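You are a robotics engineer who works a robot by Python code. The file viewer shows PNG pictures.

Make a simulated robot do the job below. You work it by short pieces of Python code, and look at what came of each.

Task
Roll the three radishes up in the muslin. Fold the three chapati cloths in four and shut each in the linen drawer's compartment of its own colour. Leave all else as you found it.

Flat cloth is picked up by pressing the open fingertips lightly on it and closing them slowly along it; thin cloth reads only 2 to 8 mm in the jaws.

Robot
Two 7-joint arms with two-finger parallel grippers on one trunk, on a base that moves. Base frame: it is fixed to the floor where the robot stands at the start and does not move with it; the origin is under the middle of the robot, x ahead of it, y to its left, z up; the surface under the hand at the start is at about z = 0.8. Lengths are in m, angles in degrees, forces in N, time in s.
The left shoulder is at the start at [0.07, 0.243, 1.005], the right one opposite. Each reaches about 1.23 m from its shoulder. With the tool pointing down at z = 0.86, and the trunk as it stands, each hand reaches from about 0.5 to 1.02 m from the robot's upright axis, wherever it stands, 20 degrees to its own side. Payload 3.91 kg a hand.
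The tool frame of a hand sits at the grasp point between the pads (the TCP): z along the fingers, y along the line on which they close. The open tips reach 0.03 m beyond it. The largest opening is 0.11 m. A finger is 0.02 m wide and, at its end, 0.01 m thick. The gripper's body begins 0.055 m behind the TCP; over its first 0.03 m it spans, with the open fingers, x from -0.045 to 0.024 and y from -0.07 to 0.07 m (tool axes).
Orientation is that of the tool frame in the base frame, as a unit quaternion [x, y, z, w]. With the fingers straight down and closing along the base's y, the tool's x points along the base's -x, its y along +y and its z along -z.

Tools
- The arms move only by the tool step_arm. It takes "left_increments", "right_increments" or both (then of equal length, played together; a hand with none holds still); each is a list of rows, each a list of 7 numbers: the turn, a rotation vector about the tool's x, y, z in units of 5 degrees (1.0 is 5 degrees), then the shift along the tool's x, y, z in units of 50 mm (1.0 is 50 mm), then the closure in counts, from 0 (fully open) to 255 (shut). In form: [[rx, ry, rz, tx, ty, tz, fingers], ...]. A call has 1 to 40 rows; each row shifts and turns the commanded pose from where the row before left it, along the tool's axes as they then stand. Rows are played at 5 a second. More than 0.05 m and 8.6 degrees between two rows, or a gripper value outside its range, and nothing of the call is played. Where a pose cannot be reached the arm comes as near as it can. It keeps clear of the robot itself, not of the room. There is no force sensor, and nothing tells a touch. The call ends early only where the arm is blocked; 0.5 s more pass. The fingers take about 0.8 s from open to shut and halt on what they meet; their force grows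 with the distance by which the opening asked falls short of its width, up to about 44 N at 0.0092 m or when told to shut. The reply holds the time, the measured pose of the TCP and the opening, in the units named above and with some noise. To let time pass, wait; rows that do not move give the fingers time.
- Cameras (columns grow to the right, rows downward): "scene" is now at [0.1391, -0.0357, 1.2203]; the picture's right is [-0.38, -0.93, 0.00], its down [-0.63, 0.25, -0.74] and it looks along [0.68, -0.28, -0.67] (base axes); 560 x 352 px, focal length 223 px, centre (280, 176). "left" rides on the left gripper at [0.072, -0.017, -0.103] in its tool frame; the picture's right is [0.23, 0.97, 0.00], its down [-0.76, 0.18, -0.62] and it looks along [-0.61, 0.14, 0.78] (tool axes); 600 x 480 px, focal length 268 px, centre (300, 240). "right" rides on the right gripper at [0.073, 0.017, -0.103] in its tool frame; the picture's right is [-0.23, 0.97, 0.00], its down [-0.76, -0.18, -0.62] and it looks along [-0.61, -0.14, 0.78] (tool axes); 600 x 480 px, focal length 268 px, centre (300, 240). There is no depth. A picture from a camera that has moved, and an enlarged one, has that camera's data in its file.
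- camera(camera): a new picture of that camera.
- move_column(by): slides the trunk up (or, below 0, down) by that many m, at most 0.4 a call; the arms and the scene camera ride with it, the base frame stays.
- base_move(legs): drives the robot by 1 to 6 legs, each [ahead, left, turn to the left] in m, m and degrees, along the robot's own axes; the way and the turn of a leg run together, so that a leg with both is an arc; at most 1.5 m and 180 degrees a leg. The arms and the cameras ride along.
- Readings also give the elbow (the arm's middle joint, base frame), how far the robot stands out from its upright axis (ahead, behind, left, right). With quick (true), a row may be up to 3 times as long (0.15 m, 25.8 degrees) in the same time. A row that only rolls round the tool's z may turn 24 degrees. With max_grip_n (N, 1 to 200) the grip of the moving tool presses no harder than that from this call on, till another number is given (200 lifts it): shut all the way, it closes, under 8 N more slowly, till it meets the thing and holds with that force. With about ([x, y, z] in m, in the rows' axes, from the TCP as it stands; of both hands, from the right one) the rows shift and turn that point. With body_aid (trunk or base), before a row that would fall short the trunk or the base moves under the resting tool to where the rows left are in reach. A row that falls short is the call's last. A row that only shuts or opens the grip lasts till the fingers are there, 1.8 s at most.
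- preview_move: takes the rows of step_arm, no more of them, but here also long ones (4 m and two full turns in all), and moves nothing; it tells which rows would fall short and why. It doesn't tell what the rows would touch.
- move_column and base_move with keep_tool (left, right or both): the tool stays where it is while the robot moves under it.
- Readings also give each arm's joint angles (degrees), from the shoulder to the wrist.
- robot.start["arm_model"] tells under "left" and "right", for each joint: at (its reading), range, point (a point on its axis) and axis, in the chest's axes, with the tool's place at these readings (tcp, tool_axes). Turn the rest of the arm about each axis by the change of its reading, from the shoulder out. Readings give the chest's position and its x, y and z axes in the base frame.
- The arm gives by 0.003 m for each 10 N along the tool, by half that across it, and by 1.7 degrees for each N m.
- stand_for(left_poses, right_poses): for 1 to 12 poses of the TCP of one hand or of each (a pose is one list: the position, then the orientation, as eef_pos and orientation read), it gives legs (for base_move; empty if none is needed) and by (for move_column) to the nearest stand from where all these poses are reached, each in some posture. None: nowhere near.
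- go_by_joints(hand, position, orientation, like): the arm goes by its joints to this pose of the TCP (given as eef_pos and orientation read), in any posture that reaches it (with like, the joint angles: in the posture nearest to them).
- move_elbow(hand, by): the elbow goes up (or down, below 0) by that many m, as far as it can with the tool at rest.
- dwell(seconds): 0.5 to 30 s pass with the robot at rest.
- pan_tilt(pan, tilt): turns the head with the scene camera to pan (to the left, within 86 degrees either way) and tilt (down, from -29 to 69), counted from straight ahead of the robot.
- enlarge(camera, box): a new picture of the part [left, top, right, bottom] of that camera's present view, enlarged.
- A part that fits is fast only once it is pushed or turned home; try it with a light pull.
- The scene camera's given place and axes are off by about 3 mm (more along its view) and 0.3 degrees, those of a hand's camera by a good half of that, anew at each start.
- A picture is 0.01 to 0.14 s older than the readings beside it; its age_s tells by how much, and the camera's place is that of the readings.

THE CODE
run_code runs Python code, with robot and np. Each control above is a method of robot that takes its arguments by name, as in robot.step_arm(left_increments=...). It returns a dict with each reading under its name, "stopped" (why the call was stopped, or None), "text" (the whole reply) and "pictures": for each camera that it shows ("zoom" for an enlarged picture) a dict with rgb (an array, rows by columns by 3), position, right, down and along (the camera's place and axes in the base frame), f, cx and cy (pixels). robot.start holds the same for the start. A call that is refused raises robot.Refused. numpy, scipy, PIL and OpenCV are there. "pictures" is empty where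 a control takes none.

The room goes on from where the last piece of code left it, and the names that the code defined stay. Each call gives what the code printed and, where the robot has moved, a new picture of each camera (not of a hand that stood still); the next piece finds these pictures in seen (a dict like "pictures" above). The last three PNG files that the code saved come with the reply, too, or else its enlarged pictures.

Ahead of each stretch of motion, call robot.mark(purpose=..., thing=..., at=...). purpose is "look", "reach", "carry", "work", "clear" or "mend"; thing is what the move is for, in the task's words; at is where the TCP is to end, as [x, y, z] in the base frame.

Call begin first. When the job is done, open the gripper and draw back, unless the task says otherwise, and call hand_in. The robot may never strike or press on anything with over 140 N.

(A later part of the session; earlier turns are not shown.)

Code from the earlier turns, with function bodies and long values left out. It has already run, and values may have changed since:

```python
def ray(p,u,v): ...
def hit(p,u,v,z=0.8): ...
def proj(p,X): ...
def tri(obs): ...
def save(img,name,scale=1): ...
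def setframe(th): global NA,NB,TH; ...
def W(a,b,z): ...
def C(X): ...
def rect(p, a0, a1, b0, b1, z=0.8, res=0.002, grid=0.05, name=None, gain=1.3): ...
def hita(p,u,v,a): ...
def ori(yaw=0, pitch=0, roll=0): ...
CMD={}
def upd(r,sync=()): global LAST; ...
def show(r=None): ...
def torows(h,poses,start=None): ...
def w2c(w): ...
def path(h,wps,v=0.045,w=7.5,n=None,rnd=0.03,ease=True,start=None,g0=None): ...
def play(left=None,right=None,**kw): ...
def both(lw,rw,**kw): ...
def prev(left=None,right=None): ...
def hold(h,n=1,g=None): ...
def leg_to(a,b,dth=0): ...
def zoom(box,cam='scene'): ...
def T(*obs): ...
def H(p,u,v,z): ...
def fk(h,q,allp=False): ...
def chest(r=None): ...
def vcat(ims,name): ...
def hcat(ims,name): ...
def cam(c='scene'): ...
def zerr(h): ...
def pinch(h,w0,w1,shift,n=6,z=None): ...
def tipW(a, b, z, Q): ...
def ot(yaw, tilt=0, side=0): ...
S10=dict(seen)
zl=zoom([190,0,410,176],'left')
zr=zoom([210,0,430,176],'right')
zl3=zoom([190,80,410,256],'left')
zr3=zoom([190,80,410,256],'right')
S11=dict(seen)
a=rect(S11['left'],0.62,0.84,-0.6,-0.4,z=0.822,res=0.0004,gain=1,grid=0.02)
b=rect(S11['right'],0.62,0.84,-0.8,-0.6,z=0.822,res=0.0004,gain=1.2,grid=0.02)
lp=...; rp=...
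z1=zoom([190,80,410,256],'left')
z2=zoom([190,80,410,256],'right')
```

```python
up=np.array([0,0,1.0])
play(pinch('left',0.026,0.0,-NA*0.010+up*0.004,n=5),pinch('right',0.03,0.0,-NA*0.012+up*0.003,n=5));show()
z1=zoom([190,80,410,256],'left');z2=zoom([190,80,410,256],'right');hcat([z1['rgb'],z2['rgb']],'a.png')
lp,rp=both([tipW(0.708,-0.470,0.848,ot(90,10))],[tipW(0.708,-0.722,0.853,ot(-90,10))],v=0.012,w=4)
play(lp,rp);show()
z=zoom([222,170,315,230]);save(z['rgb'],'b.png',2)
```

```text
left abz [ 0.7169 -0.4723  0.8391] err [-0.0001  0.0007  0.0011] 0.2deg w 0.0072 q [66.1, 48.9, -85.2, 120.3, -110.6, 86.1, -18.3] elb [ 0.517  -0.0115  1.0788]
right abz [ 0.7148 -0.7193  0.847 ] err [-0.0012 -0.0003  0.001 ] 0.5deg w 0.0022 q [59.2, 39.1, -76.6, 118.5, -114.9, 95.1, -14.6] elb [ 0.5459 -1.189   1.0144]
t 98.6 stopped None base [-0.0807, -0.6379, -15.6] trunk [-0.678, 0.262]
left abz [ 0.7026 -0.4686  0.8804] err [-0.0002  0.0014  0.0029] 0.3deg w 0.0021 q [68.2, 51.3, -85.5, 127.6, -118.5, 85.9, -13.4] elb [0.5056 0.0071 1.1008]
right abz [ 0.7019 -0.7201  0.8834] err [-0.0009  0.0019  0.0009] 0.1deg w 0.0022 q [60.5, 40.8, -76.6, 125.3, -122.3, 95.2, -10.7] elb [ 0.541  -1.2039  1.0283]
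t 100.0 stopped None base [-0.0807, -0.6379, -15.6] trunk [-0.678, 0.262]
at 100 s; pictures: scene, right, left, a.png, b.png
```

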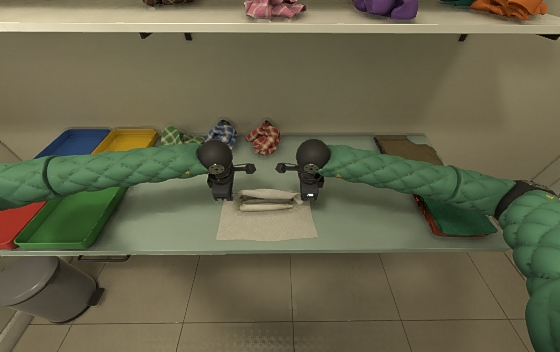

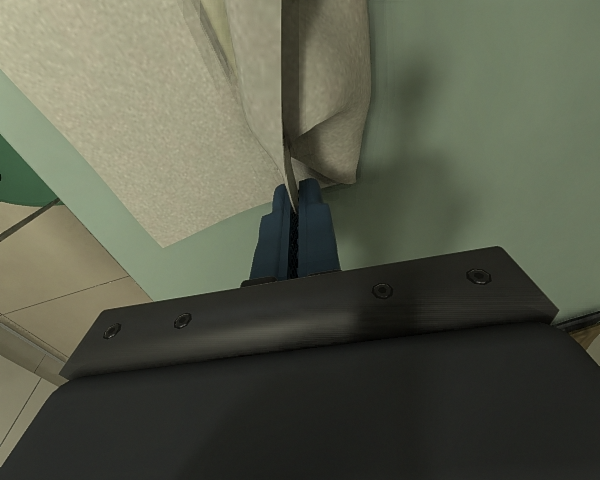

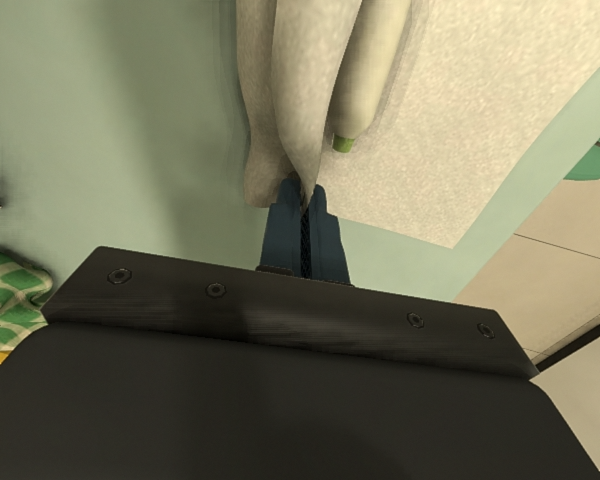

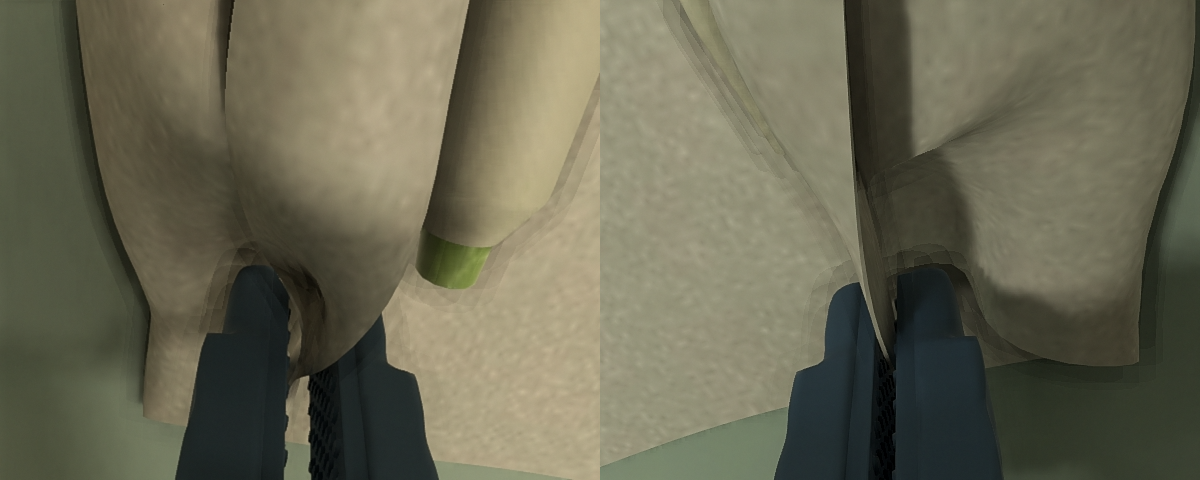

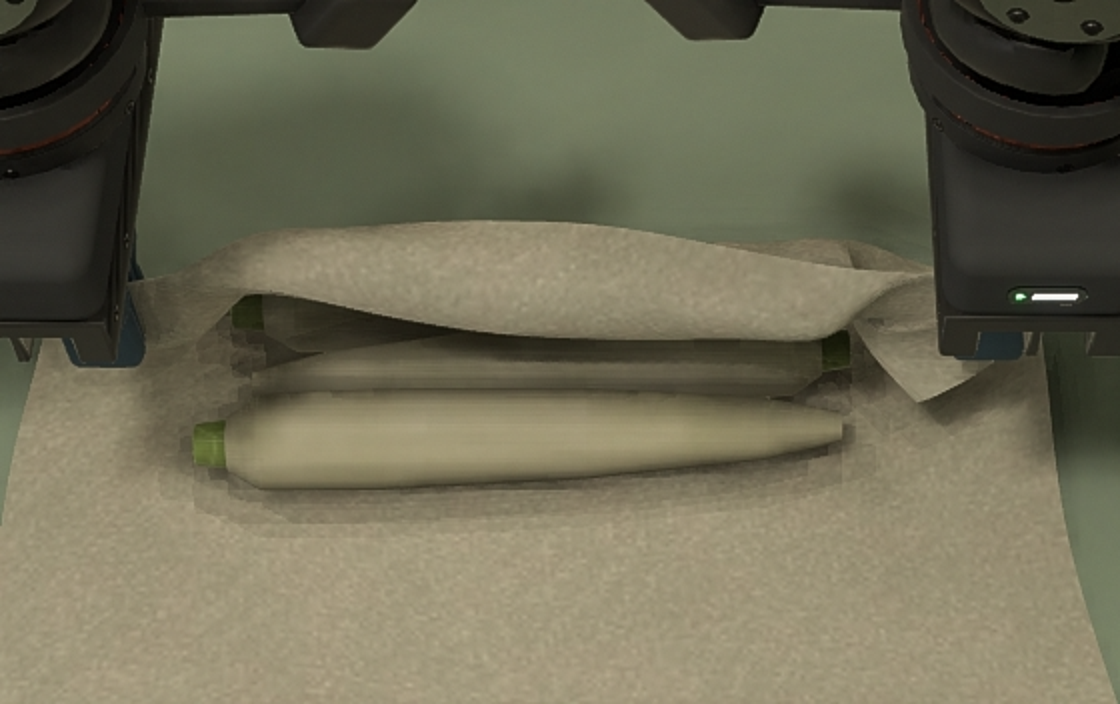

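```python
robot.mark(purpose='work',thing='muslin',at=list(W(0.68,-0.465,0.86)))
lp,rp=both([tipW(0.700,-0.464,0.838,ot(90,32))],[tipW(0.690,-0.728,0.846,ot(-90,22)),tipW(0.678,-0.730,0.832,ot(-90,34))],v=0.01,w=4)
r=prev(lp,rp)
play(lp,rp);show()
z=zoom([222,170,315,230]);save(z['rgb'],'b.png',2)
```

```text
every row is in reach
left abz [ 0.684  -0.4635  0.8668] err [-0.0001  0.0005  0.0034] 0.4deg w 0.0021 q [63.0, 54.4, -89.0, 135.6, -148.4, 82.6, -4.8] elb [0.4749 0.0217 1.0765]
right abz [ 0.6612 -0.7269  0.8584] err [0.     0.0031 0.0015] 0.2deg w 0.0021 q [55.8, 43.8, -84.6, 135.5, -155.0, 93.1, -2.9] elb [ 0.5083 -1.2286  1.0036]
t 101.9 stopped None base [-0.0807, -0.6379, -15.6] trunk [-0.678, 0.262]
at 102 s; pictures: scene, right, left, b.png
```

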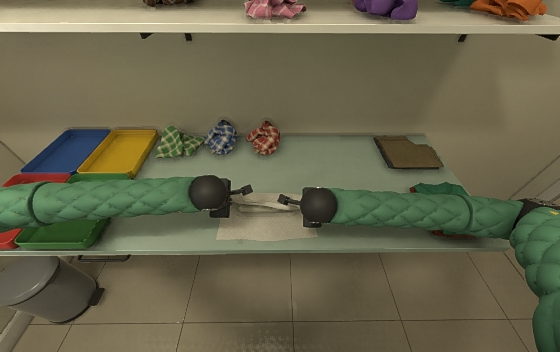

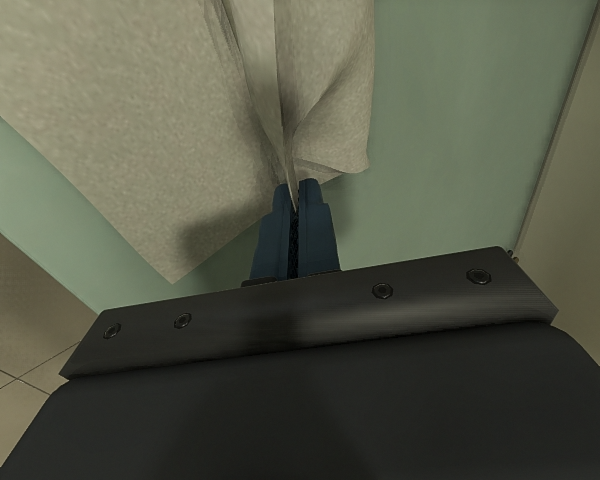

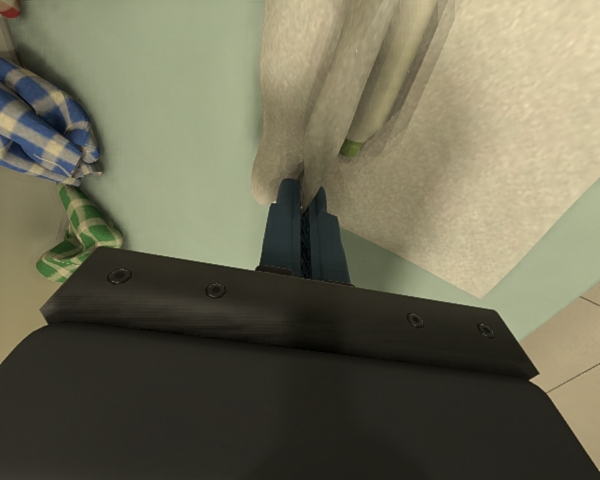

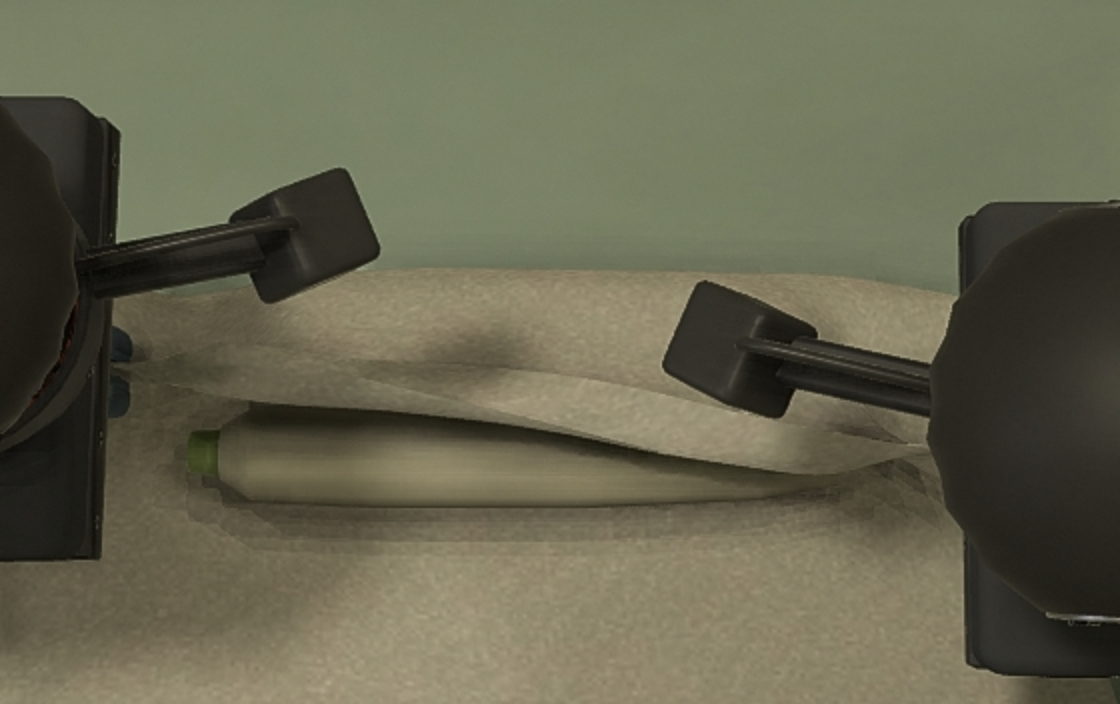

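```python
S12=dict(seen)
z1=zoom([200,0,460,220],'left');z2=zoom([150,0,410,220],'right');hcat([z1['rgb'],z2['rgb']],'a.png')
a=rect(S12['left'],0.62,0.84,-0.6,-0.4,z=0.84,res=0.0004,gain=1,grid=0.02)
b=rect(S12['right'],0.62,0.84,-0.8,-0.6,z=0.84,res=0.0004,gain=1.2,grid=0.02)
hcat([a,b],'b.png')
im=z['rgb'].astype(float);im=np.clip((im-60)*2.2,0,255);save(im,'c.png',2)
```

```text
at 102 s; pictures: a.png, b.png, c.png
```

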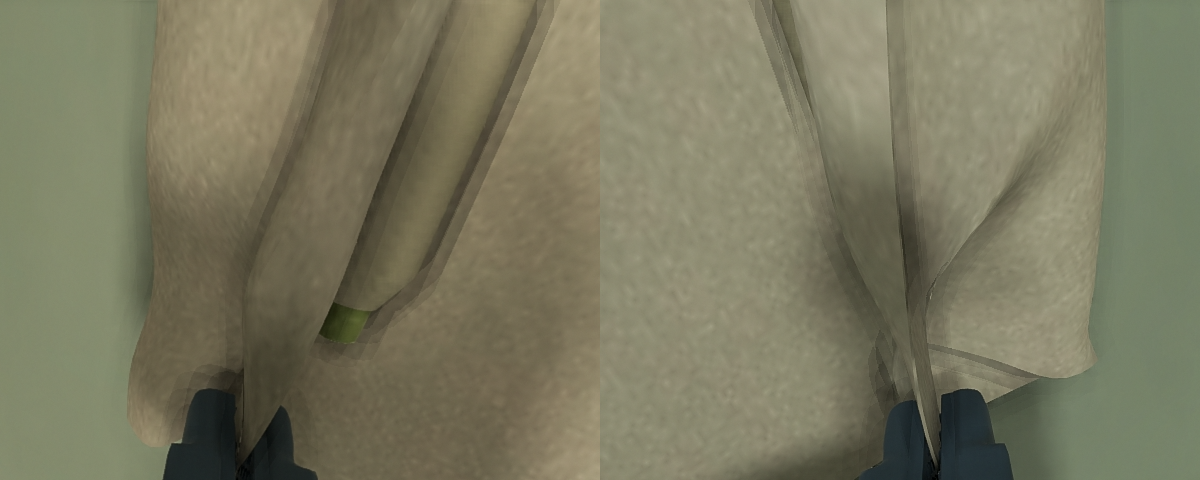

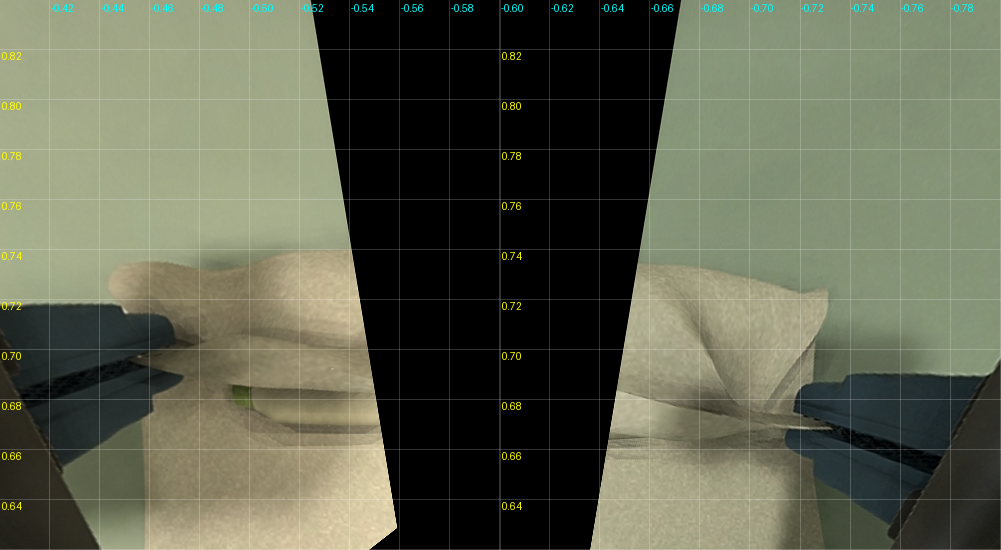

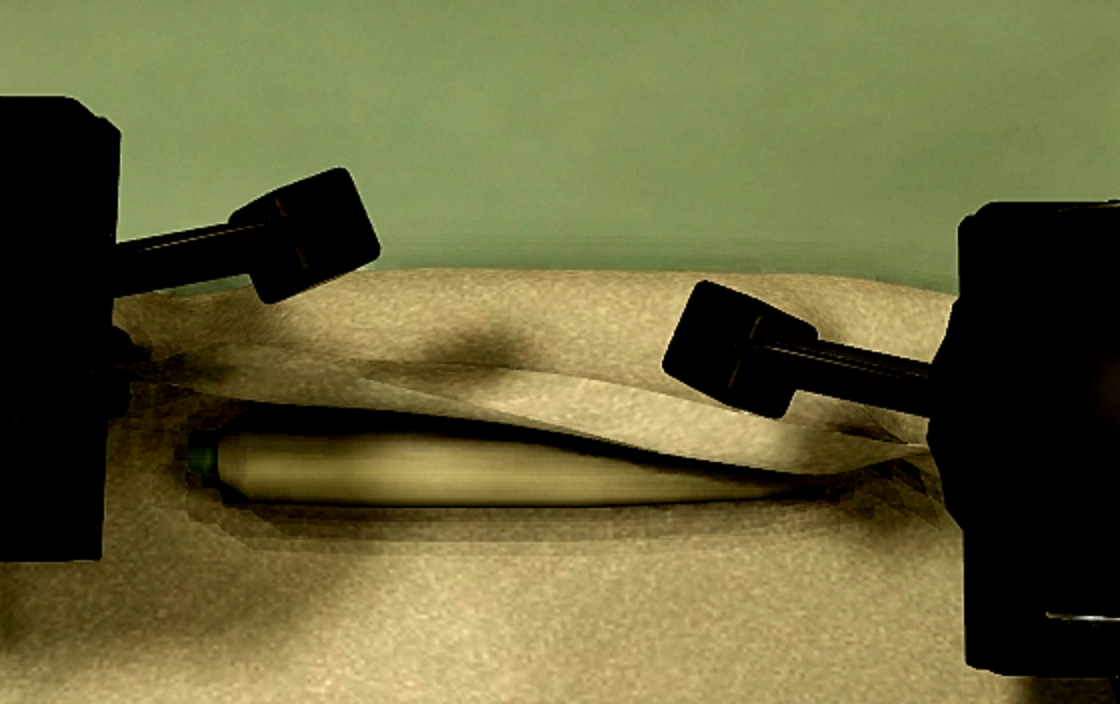

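```python
robot.mark(purpose='mend',thing='muslin hem',at=list(W(0.71,-0.515,0.864)))
play(left=hold('left',1,w2c(0.025)))
lp=path('left',[tipW(0.705,-0.470,0.868,ot(90,15))+(w2c(0.05),),tipW(0.712,-0.512,0.87,ot(90,0))+(w2c(0.056),)],v=0.015,w=5)
r=prev(lp)
play(lp);show()
z=zoom([222,170,315,230]);save(z['rgb'],'b.png',2)
```

```text
every row is in reach
left abz [ 0.7111 -0.5114  0.902 ] err [-0.0009  0.0006  0.002 ] 0.2deg w 0.0565 q [70.2, 45.3, -83.3, 122.3, -106.0, 90.9, -13.8] elb [ 0.5492 -0.037   1.0993]
right abz [ 0.6609 -0.728   0.8578] err [-0.0003  0.002   0.0009] 0.2deg w 0.0021 q [55.8, 43.8, -84.6, 135.6, -154.9, 93.2, -2.9] elb [ 0.5091 -1.2272  1.0013]
t 105.1 stopped None base [-0.0807, -0.6379, -15.6] trunk [-0.678, 0.262]
at 105 s; pictures: scene, left, b.png
```

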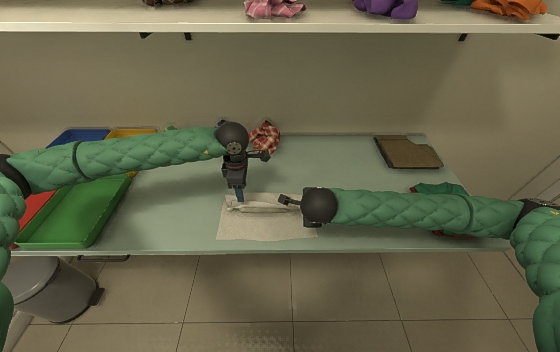

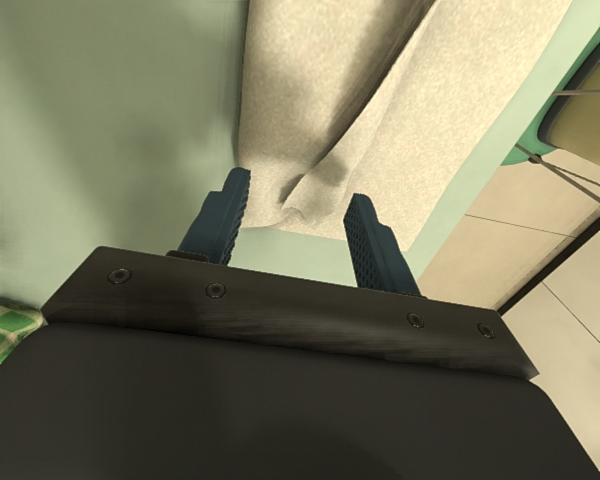

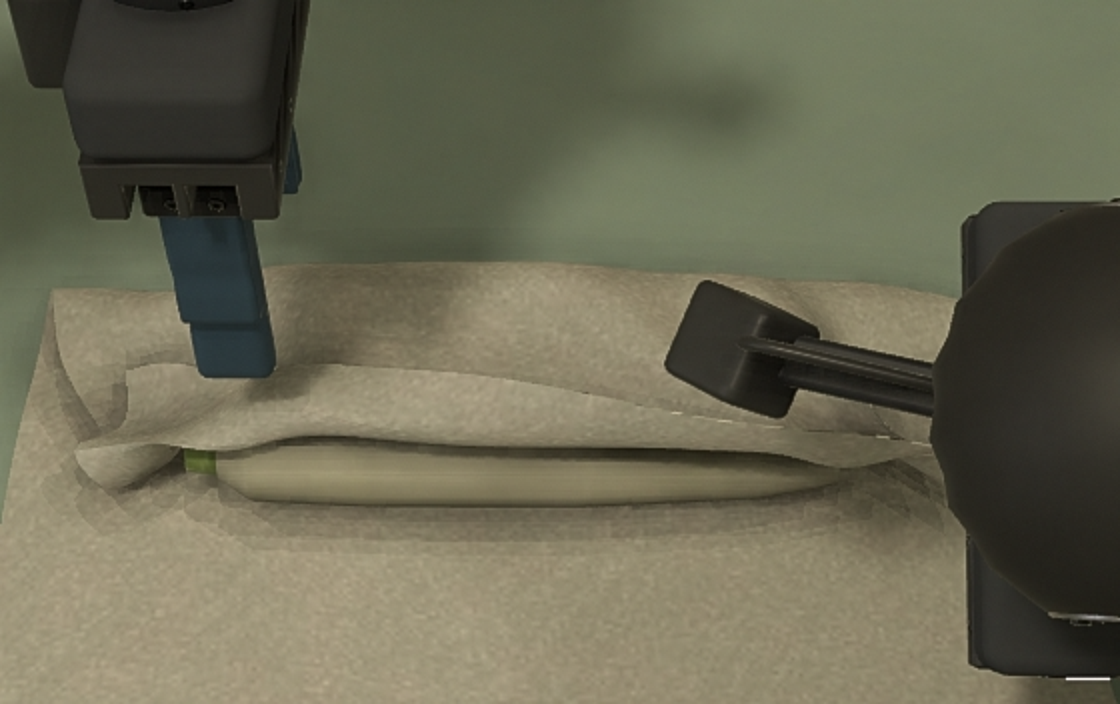

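```python
S13=dict(seen)
a=rect(S13['left'],0.62,0.80,-0.66,-0.42,z=0.84,res=0.0004,gain=1,grid=0.02)
z1=zoom([220,0,480,240],'left')
hcat([a,z1['rgb']],'b.png')
```

```text
at 105 s; pictures: b.png
```

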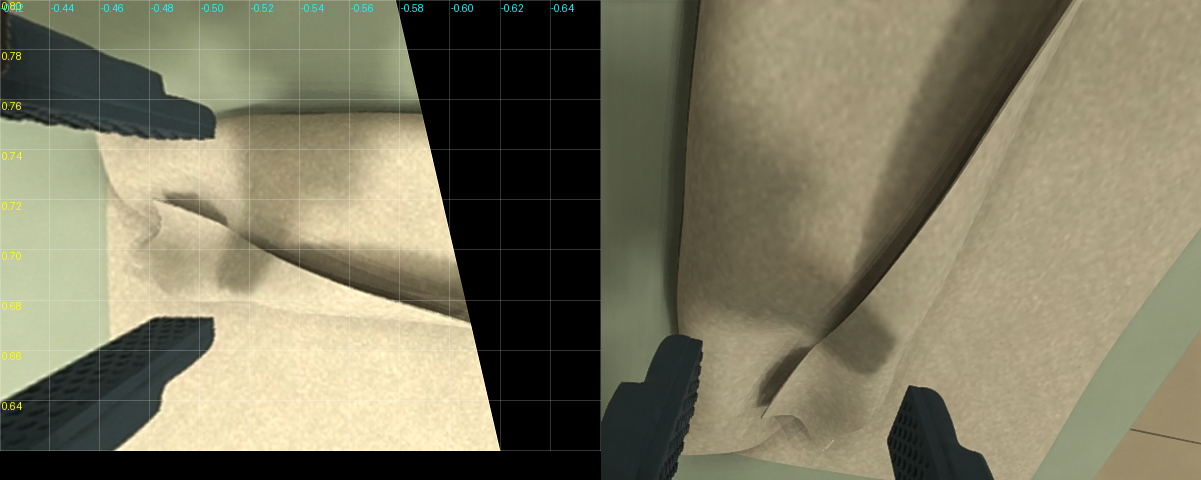

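```python
robot.mark(purpose='work',thing='muslin',at=list(W(0.645,-0.512,0.845)))
w=0.04
lp=path('left',[(W(0.712,-0.512,0.862),None,w2c(w)),(W(0.675,-0.512,0.864),),(W(0.652,-0.512,0.858),),(W(0.645,-0.512,0.843),)],v=0.012,rnd=0.006)
r=prev(lp)
play(lp);show()
z=zoom([222,175,315,235]);save(z['rgb'],'b.png',2)
```

```text
every row is in reach
left abz [ 0.6451 -0.5122  0.8464] err [ 0.0001 -0.0002  0.0034] 0.2deg w 0.0399 q [65.2, 46.8, -87.1, 128.0, -113.1, 88.5, -8.8] elb [ 0.5297 -0.0232  1.0677]
right abz [ 0.6604 -0.7278  0.8583] err [-0.0008  0.0022  0.0014] 0.3deg w 0.0021 q [55.8, 43.8, -84.6, 135.5, -154.9, 93.2, -2.9] elb [ 0.5047 -1.2267  1.0028]
t 108.0 stopped None base [-0.0807, -0.6379, -15.6] trunk [-0.678, 0.262]
at 108 s; pictures: scene, left, b.png
```

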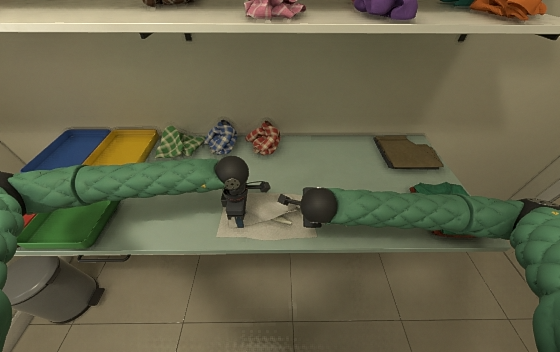

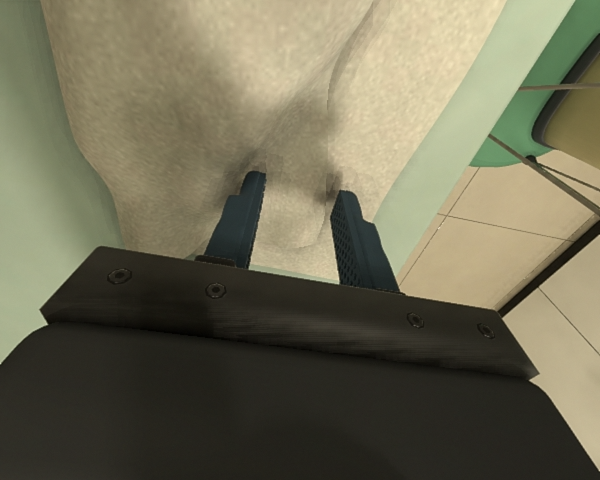

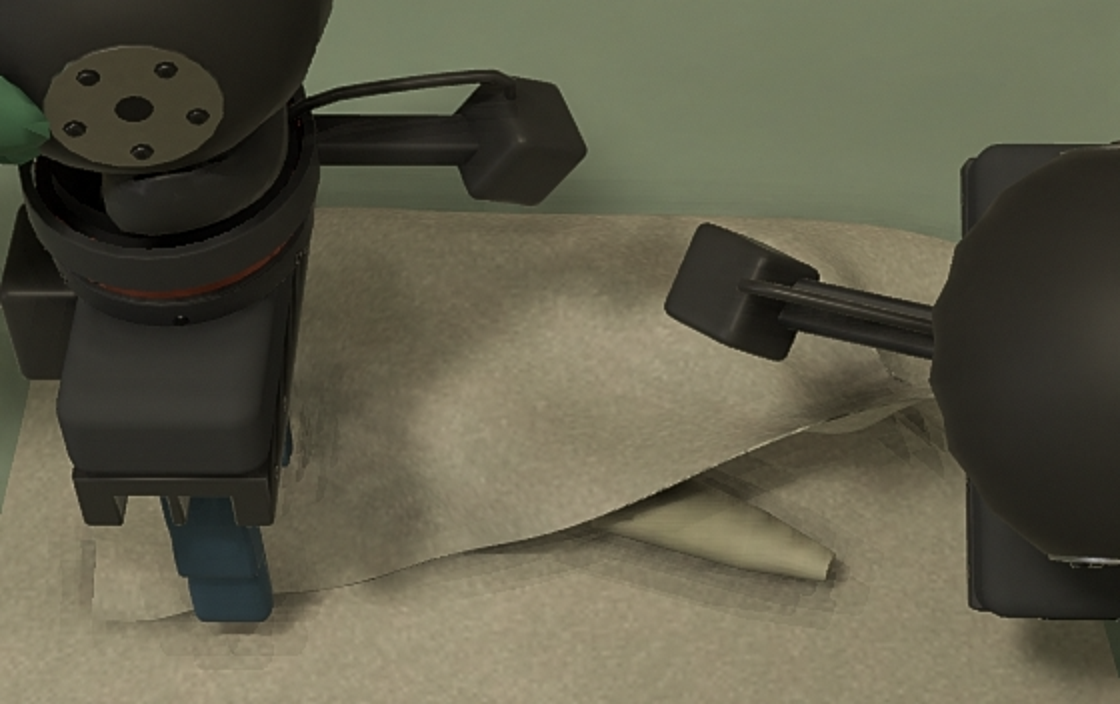

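```python
robot.mark(purpose='work',thing='muslin',at=list(W(0.645,-0.728,0.85)))
lp=path('left',[(W(0.645,-0.512,0.875),),(W(0.70,-0.47,0.925),None,0)],v=0.02)
rp=path('right',[tipW(0.664,-0.730,0.822,ot(-90,22))],v=0.008,w=4)
play(lp[:len(rp)],rp)
play(lp[len(rp):],[(CMD['right'][0],CMD['right'][1],w2c(0.014))])
rp=path('right',[tipW(0.648,-0.730,0.817,ot(-90,10))+(w2c(0.03),),tipW(0.625,-0.730,0.819,ot(-90,5)),tipW(0.64,-0.732,0.86,ot(-90,0)),(W(0.70,-0.735,0.925),None,0)],v=0.018,w=6,rnd=0.008)
r=prev(right=rp)
play(right=rp);show()
z=zoom([215,175,325,245]);save(z['rgb'],'b.png',2)
```

```text
every row is in reach
left abz [ 0.7013 -0.4701  0.9286] err [ 0.0013 -0.0001  0.0036] 0.5deg w 0.1102 q [71.7, 50.5, -82.4, 125.5, -103.4, 91.3, -15.8] elb [ 0.5205 -0.001   1.1196]
right abz [ 0.6993 -0.7332  0.9261] err [-0.0007  0.0018  0.0011] 0.3deg w 0.1101 q [63.1, 41.4, -72.9, 123.8, -108.0, 99.5, -12.2] elb [ 0.5486 -1.2103  1.0477]
t 113.2 stopped None base [-0.0807, -0.6379, -15.6] trunk [-0.678, 0.262]
at 113 s; pictures: scene, right, left, b.png
```

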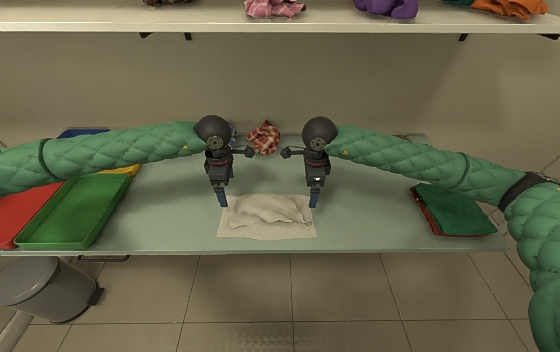

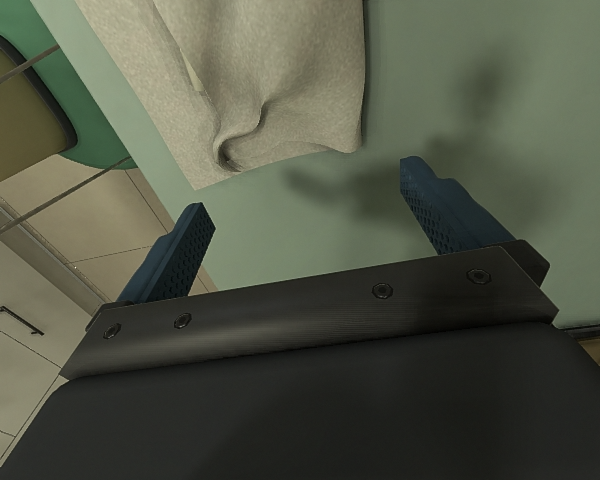

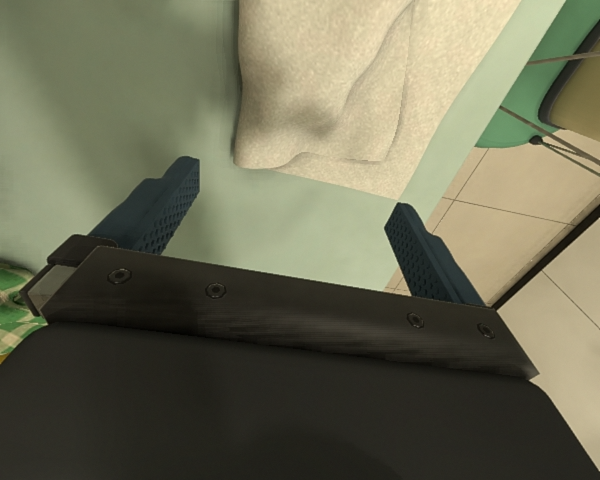

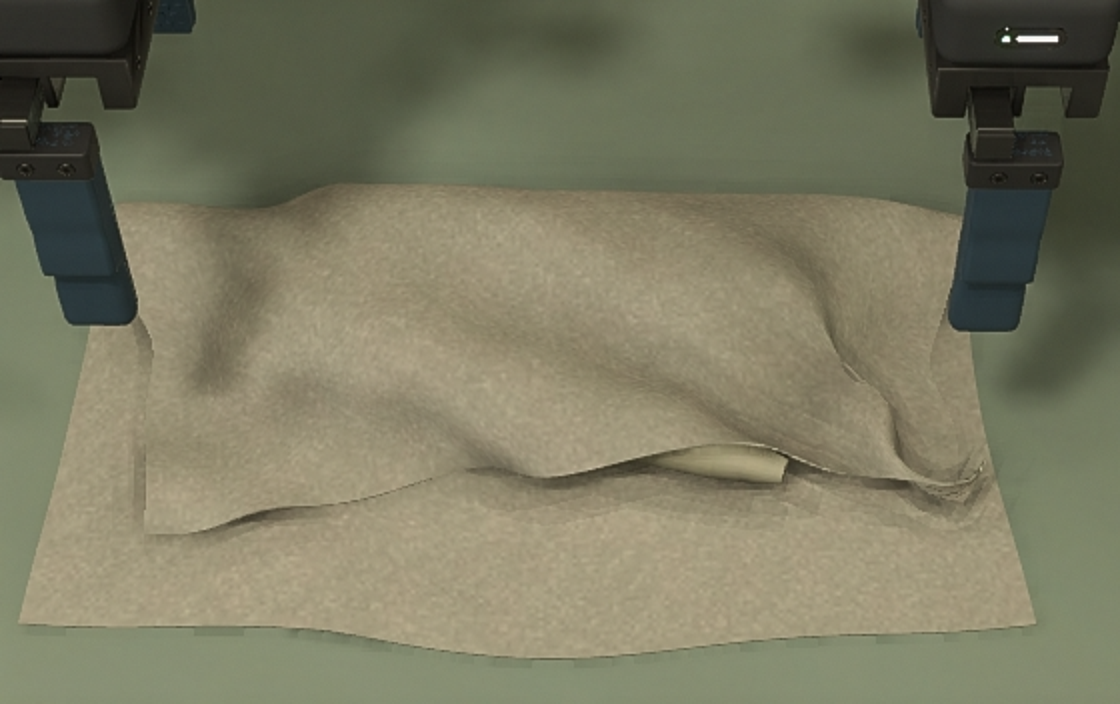

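```python
S14=dict(seen)
im=rect(z,0.55,0.82,-0.8,-0.4,z=0.82,res=0.0004,gain=1,grid=0.02)
im=np.clip((np.array(im).astype(float)-60)*2.4,0,255).astype(np.uint8);save(im,'a.png')
a=rect(S14['left'],0.55,0.82,-0.6,-0.4,z=0.82,res=0.0004,gain=1,grid=0.02)
b=rect(S14['right'],0.55,0.82,-0.8,-0.6,z=0.82,res=0.0004,gain=1.2,grid=0.02)
hcat([a,b],'b.png')
```

```text
at 113 s; pictures: a.png, b.png
```

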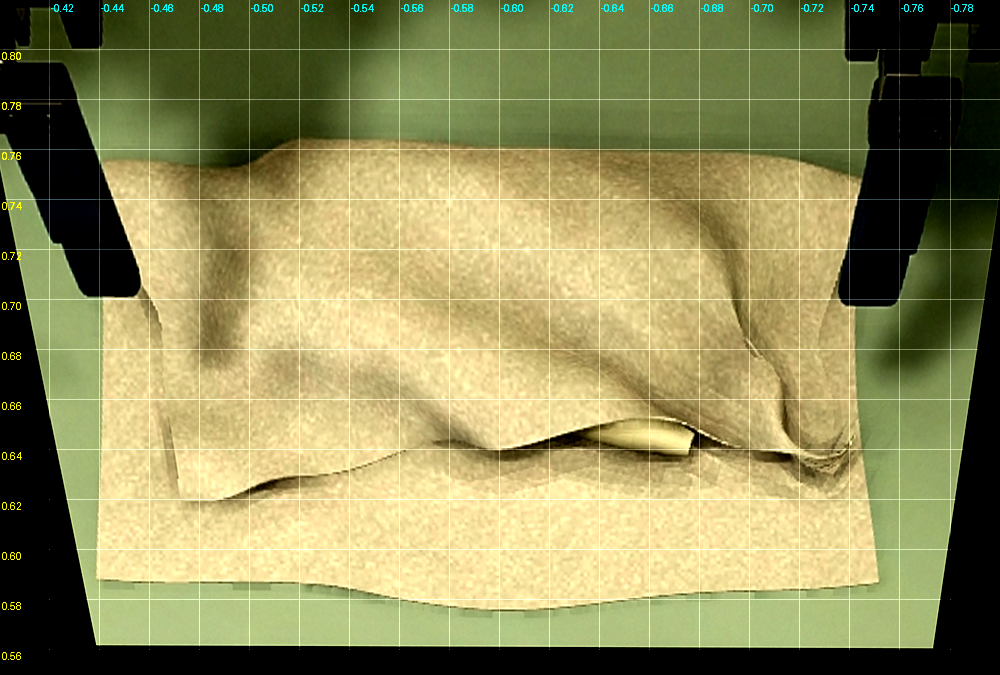

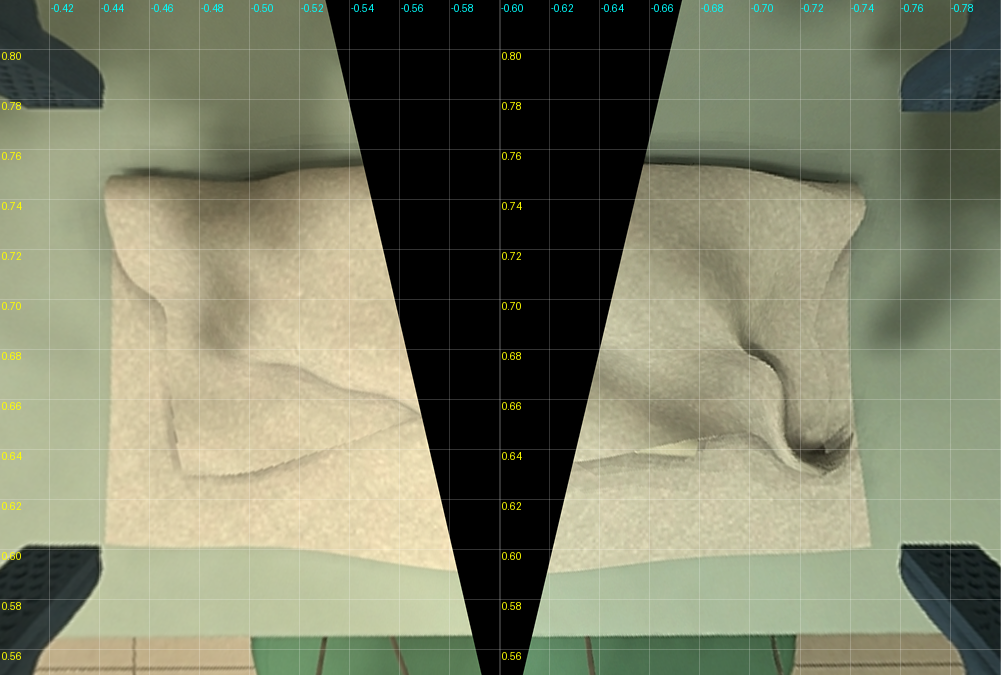

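```python
def fingerpose(a,b,z,Q,w,side):
    # pose that puts the inner tip edge of one finger at (a,b,z); side=+1: the finger further from the robot
    y=Q.apply([0,1,0]);s=np.sign(y@NA)*side
    return (W(a,b,z)-Q.apply([0,s*w/2,0.03]),Q,w2c(w))
robot.mark(purpose='mend',thing='radishes',at=list(W(0.712,-0.60,0.835)))
bq=-0.60
rp=path('right',[fingerpose(0.634,bq,0.85,ot(-90,18),0.11,-1),fingerpose(0.634,bq,0.807,ot(-90,18),0.11,-1),fingerpose(0.655,bq,0.806,ot(-90,15),0.11,-1),fingerpose(0.657,bq,0.8045,ot(-90,0),0.11,-1)],v=0.018,w=5,rnd=0.006)
lp=path('left',[(W(0.66,-0.38,0.925),ot(50)),(W(0.60,-0.36,0.90),ot(0),w2c(0.075))],n=len(rp))
r=prev(lp,rp)
play(lp,rp,max_grip_n=12);show()
play(right=pinch('right',0.11,0.074,NA*0.010,n=6),max_grip_n=12);show()
z=zoom([215,175,325,245]);save(z['rgb'],'b.png',2)
```

```text
every row is in reach
left abz [ 0.6008 -0.3568  0.9022] err [0.0008 0.0032 0.0022] 0.5deg w 0.0766 q [70.6, 67.9, -87.9, 137.3, -106.9, 84.7, -109.9] elb [0.3889 0.0959 1.1547]
right abz [ 0.7121 -0.5969  0.834 ] err [ 0.0001  0.0031 -0.0005] 0.3deg w 0.1101 q [59.8, 26.4, -79.2, 112.5, -116.7, 96.7, -8.2] elb [ 0.5961 -1.0854  0.9871]
t 116.8 stopped None base [-0.0807, -0.6379, -15.6] trunk [-0.678, 0.262]
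left abz [ 0.6004 -0.3567  0.9017] err [0.0004 0.0033 0.0017] 0.3deg w 0.08 q [71.9, 68.1, -89.5, 137.3, -107.0, 83.8, -109.7] elb [0.3936 0.0946 1.1608]
right abz [ 0.7213 -0.5977  0.8355] err [-0.0007  0.0023  0.001 ] 0.1deg w 0.0837 q [60.2, 26.3, -79.0, 111.4, -116.5, 96.5, -9.2] elb [ 0.5987 -1.0882  0.9889]
t 119.0 stopped None base [-0.0807, -0.6379, -15.6] trunk [-0.678, 0.262]
at 119 s; pictures: scene, right, left, b.png
```

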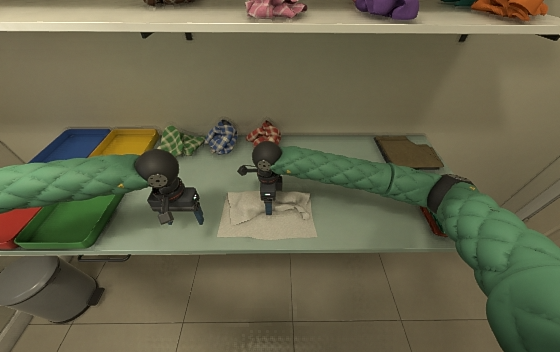

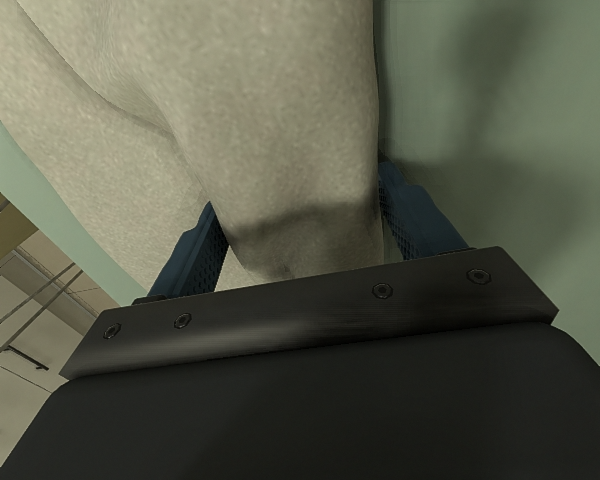

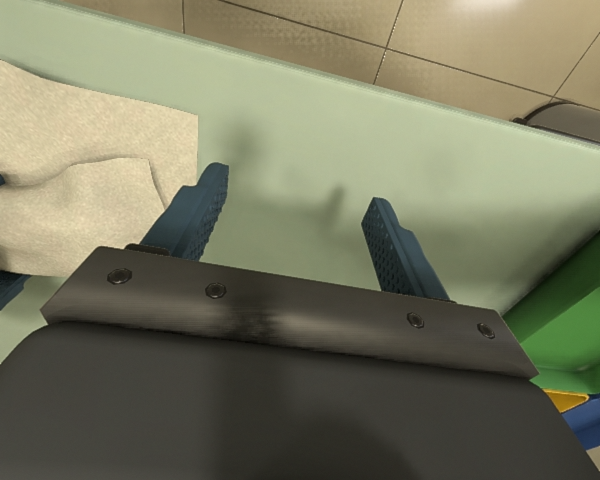

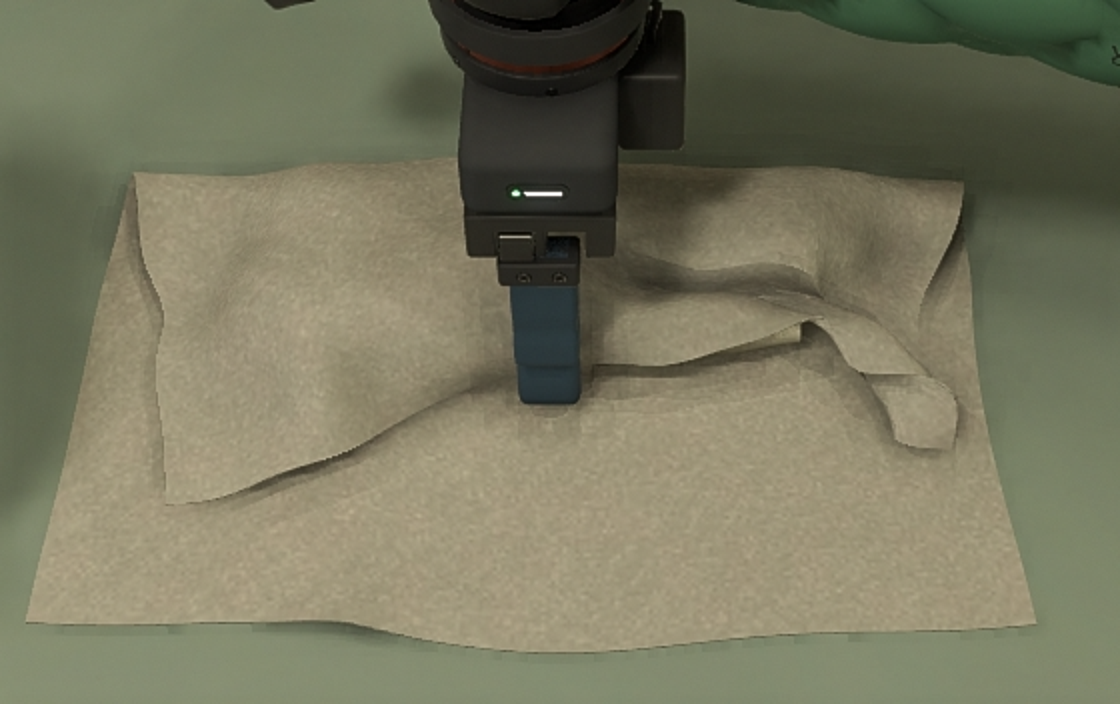

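```python
robot.mark(purpose='carry',thing='radishes in the muslin',at=list(W(0.895,-0.865,0.835)))
rp=path('right',[(W(0.724,-0.60,0.841),),(W(0.78,-0.64,0.841),),(W(0.86,-0.83,0.841),),(W(0.895,-0.865,0.841),),(W(0.897,-0.865,0.8345),)],v=0.022,rnd=0.03)
lp=path('left',[(W(0.70,-0.58,0.90),)],n=len(rp))
r=prev(lp,rp)
play(lp,rp);show()
z=zoom([270,140,400,225]);save(z['rgb'],'b.png',2)
```

```text
every row is in reach
left abz [ 0.699  -0.5795  0.902 ] err [-0.001   0.0005  0.002 ] 0.3deg w 0.0753 q [73.8, 38.4, -87.9, 121.7, -105.3, 89.6, -96.8] elb [ 0.5984 -0.0875  1.1098]
right abz [ 0.8962 -0.8639  0.8383] err [-0.0008  0.0011  0.0038] 0.1deg w 0.0829 q [63.5, 43.4, -74.1, 96.2, -109.7, 88.8, -39.8] elb [ 0.5377 -1.223   1.0549]
t 122.9 stopped None base [-0.0807, -0.6379, -15.6] trunk [-0.678, 0.262]
at 123 s; pictures: scene, right, left, b.png
```

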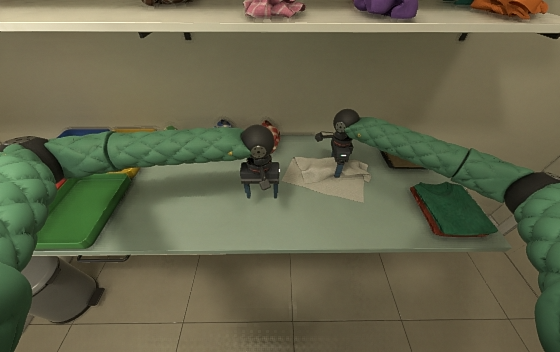

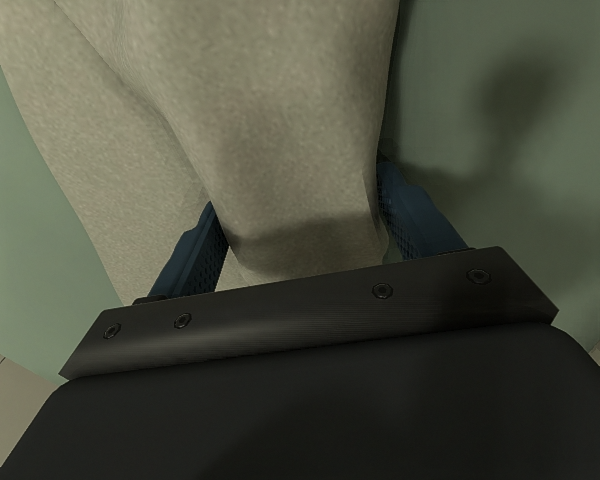

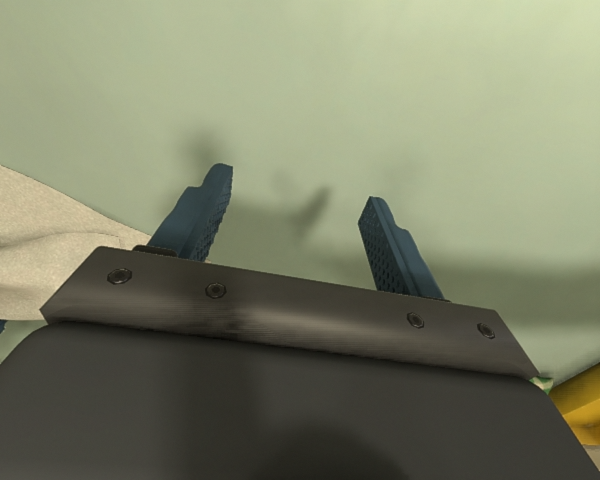

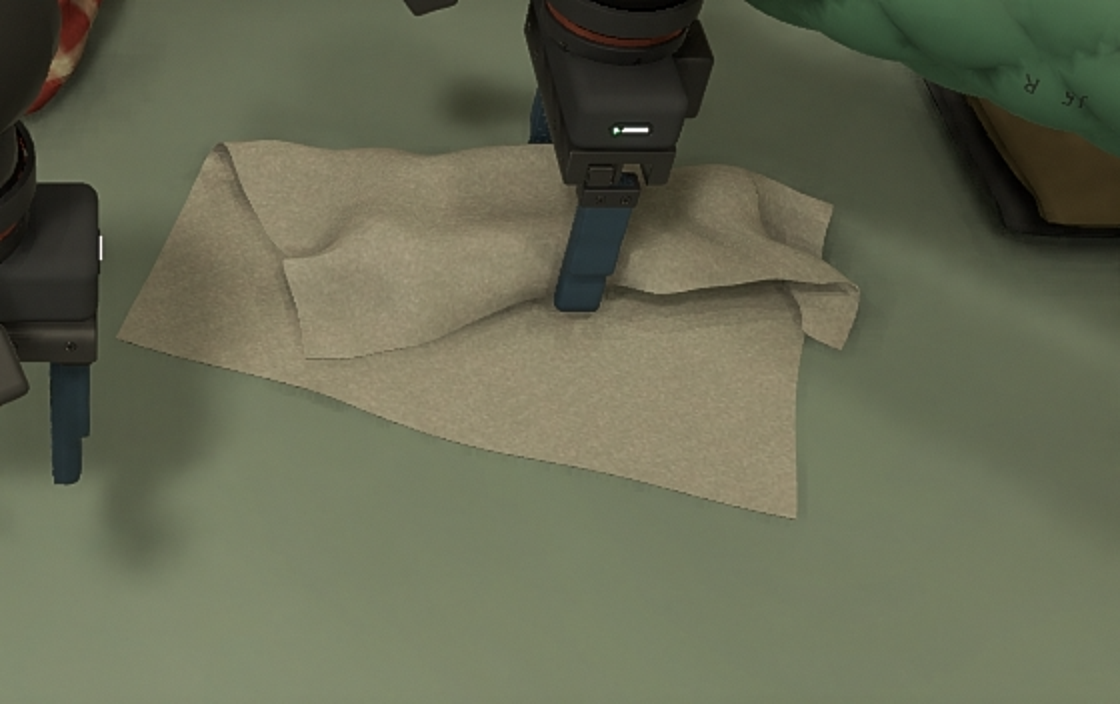

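```python
def enh(im,lo=50,g=2.0): return np.clip((np.array(im).astype(float)-lo)*g,0,255).astype(np.uint8)
save(enh(rect(z,0.65,1.02,-1.1,-0.6,z=0.805,res=0.0005,gain=1,grid=0.05)),'a.png')
print(H(z,118/2,338/2,0.802),H(z,797/2,518/2,0.802),H(z,218/2,146/2,0.81))
```

```text
[ 0.8434 -0.6442  0.802 ] [ 0.7343 -0.9391  0.802 ] [ 0.9736 -0.6977  0.81  ]
at 123 s; pictures: a.png
```

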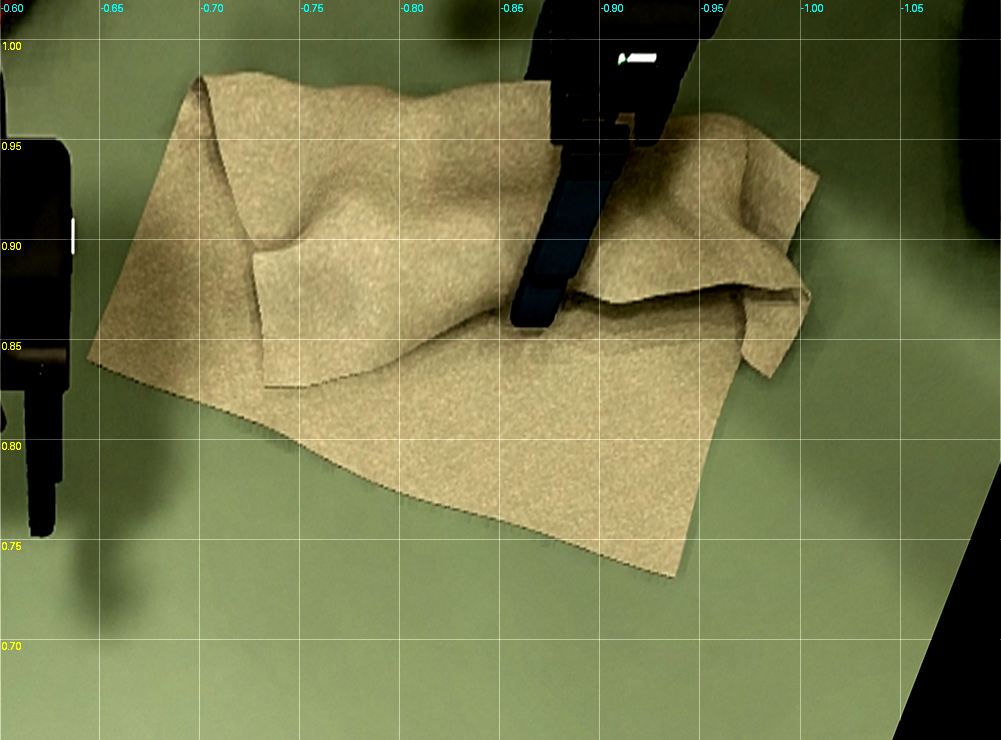

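```python
robot.mark(purpose='mend',thing='radishes in the muslin',at=list(W(0.90,-0.85,0.835)))
rp=path('right',[(W(0.897,-0.865,0.842),),(W(0.90,-0.851,0.842),ot(-111)),(W(0.90,-0.851,0.8335),)],v=0.008,w=4,rnd=0.002)
play(right=rp);show()
z=zoom([270,140,400,225]);save(z['rgb'],'b.png',2)
save(enh(rect(z,0.65,1.05,-1.1,-0.6,z=0.805,res=0.0005,gain=1,grid=0.05)),'a.png')
```

```text
left abz [ 0.6992 -0.5795  0.9025] err [-0.0008  0.0005  0.0025] 0.3deg w 0.0753 q [73.8, 38.4, -87.9, 121.7, -105.3, 89.6, -96.8] elb [ 0.5956 -0.0853  1.1044]
right abz [ 0.9007 -0.85    0.8376] err [0.0007 0.001  0.0041] 0.5deg w 0.0828 q [62.2, 41.9, -72.2, 95.8, -110.9, 89.9, -18.7] elb [ 0.5446 -1.2141  1.0453]
t 125.2 stopped None base [-0.0807, -0.6379, -15.6] trunk [-0.678, 0.262]
at 125 s; pictures: scene, right, b.png, a.png
```

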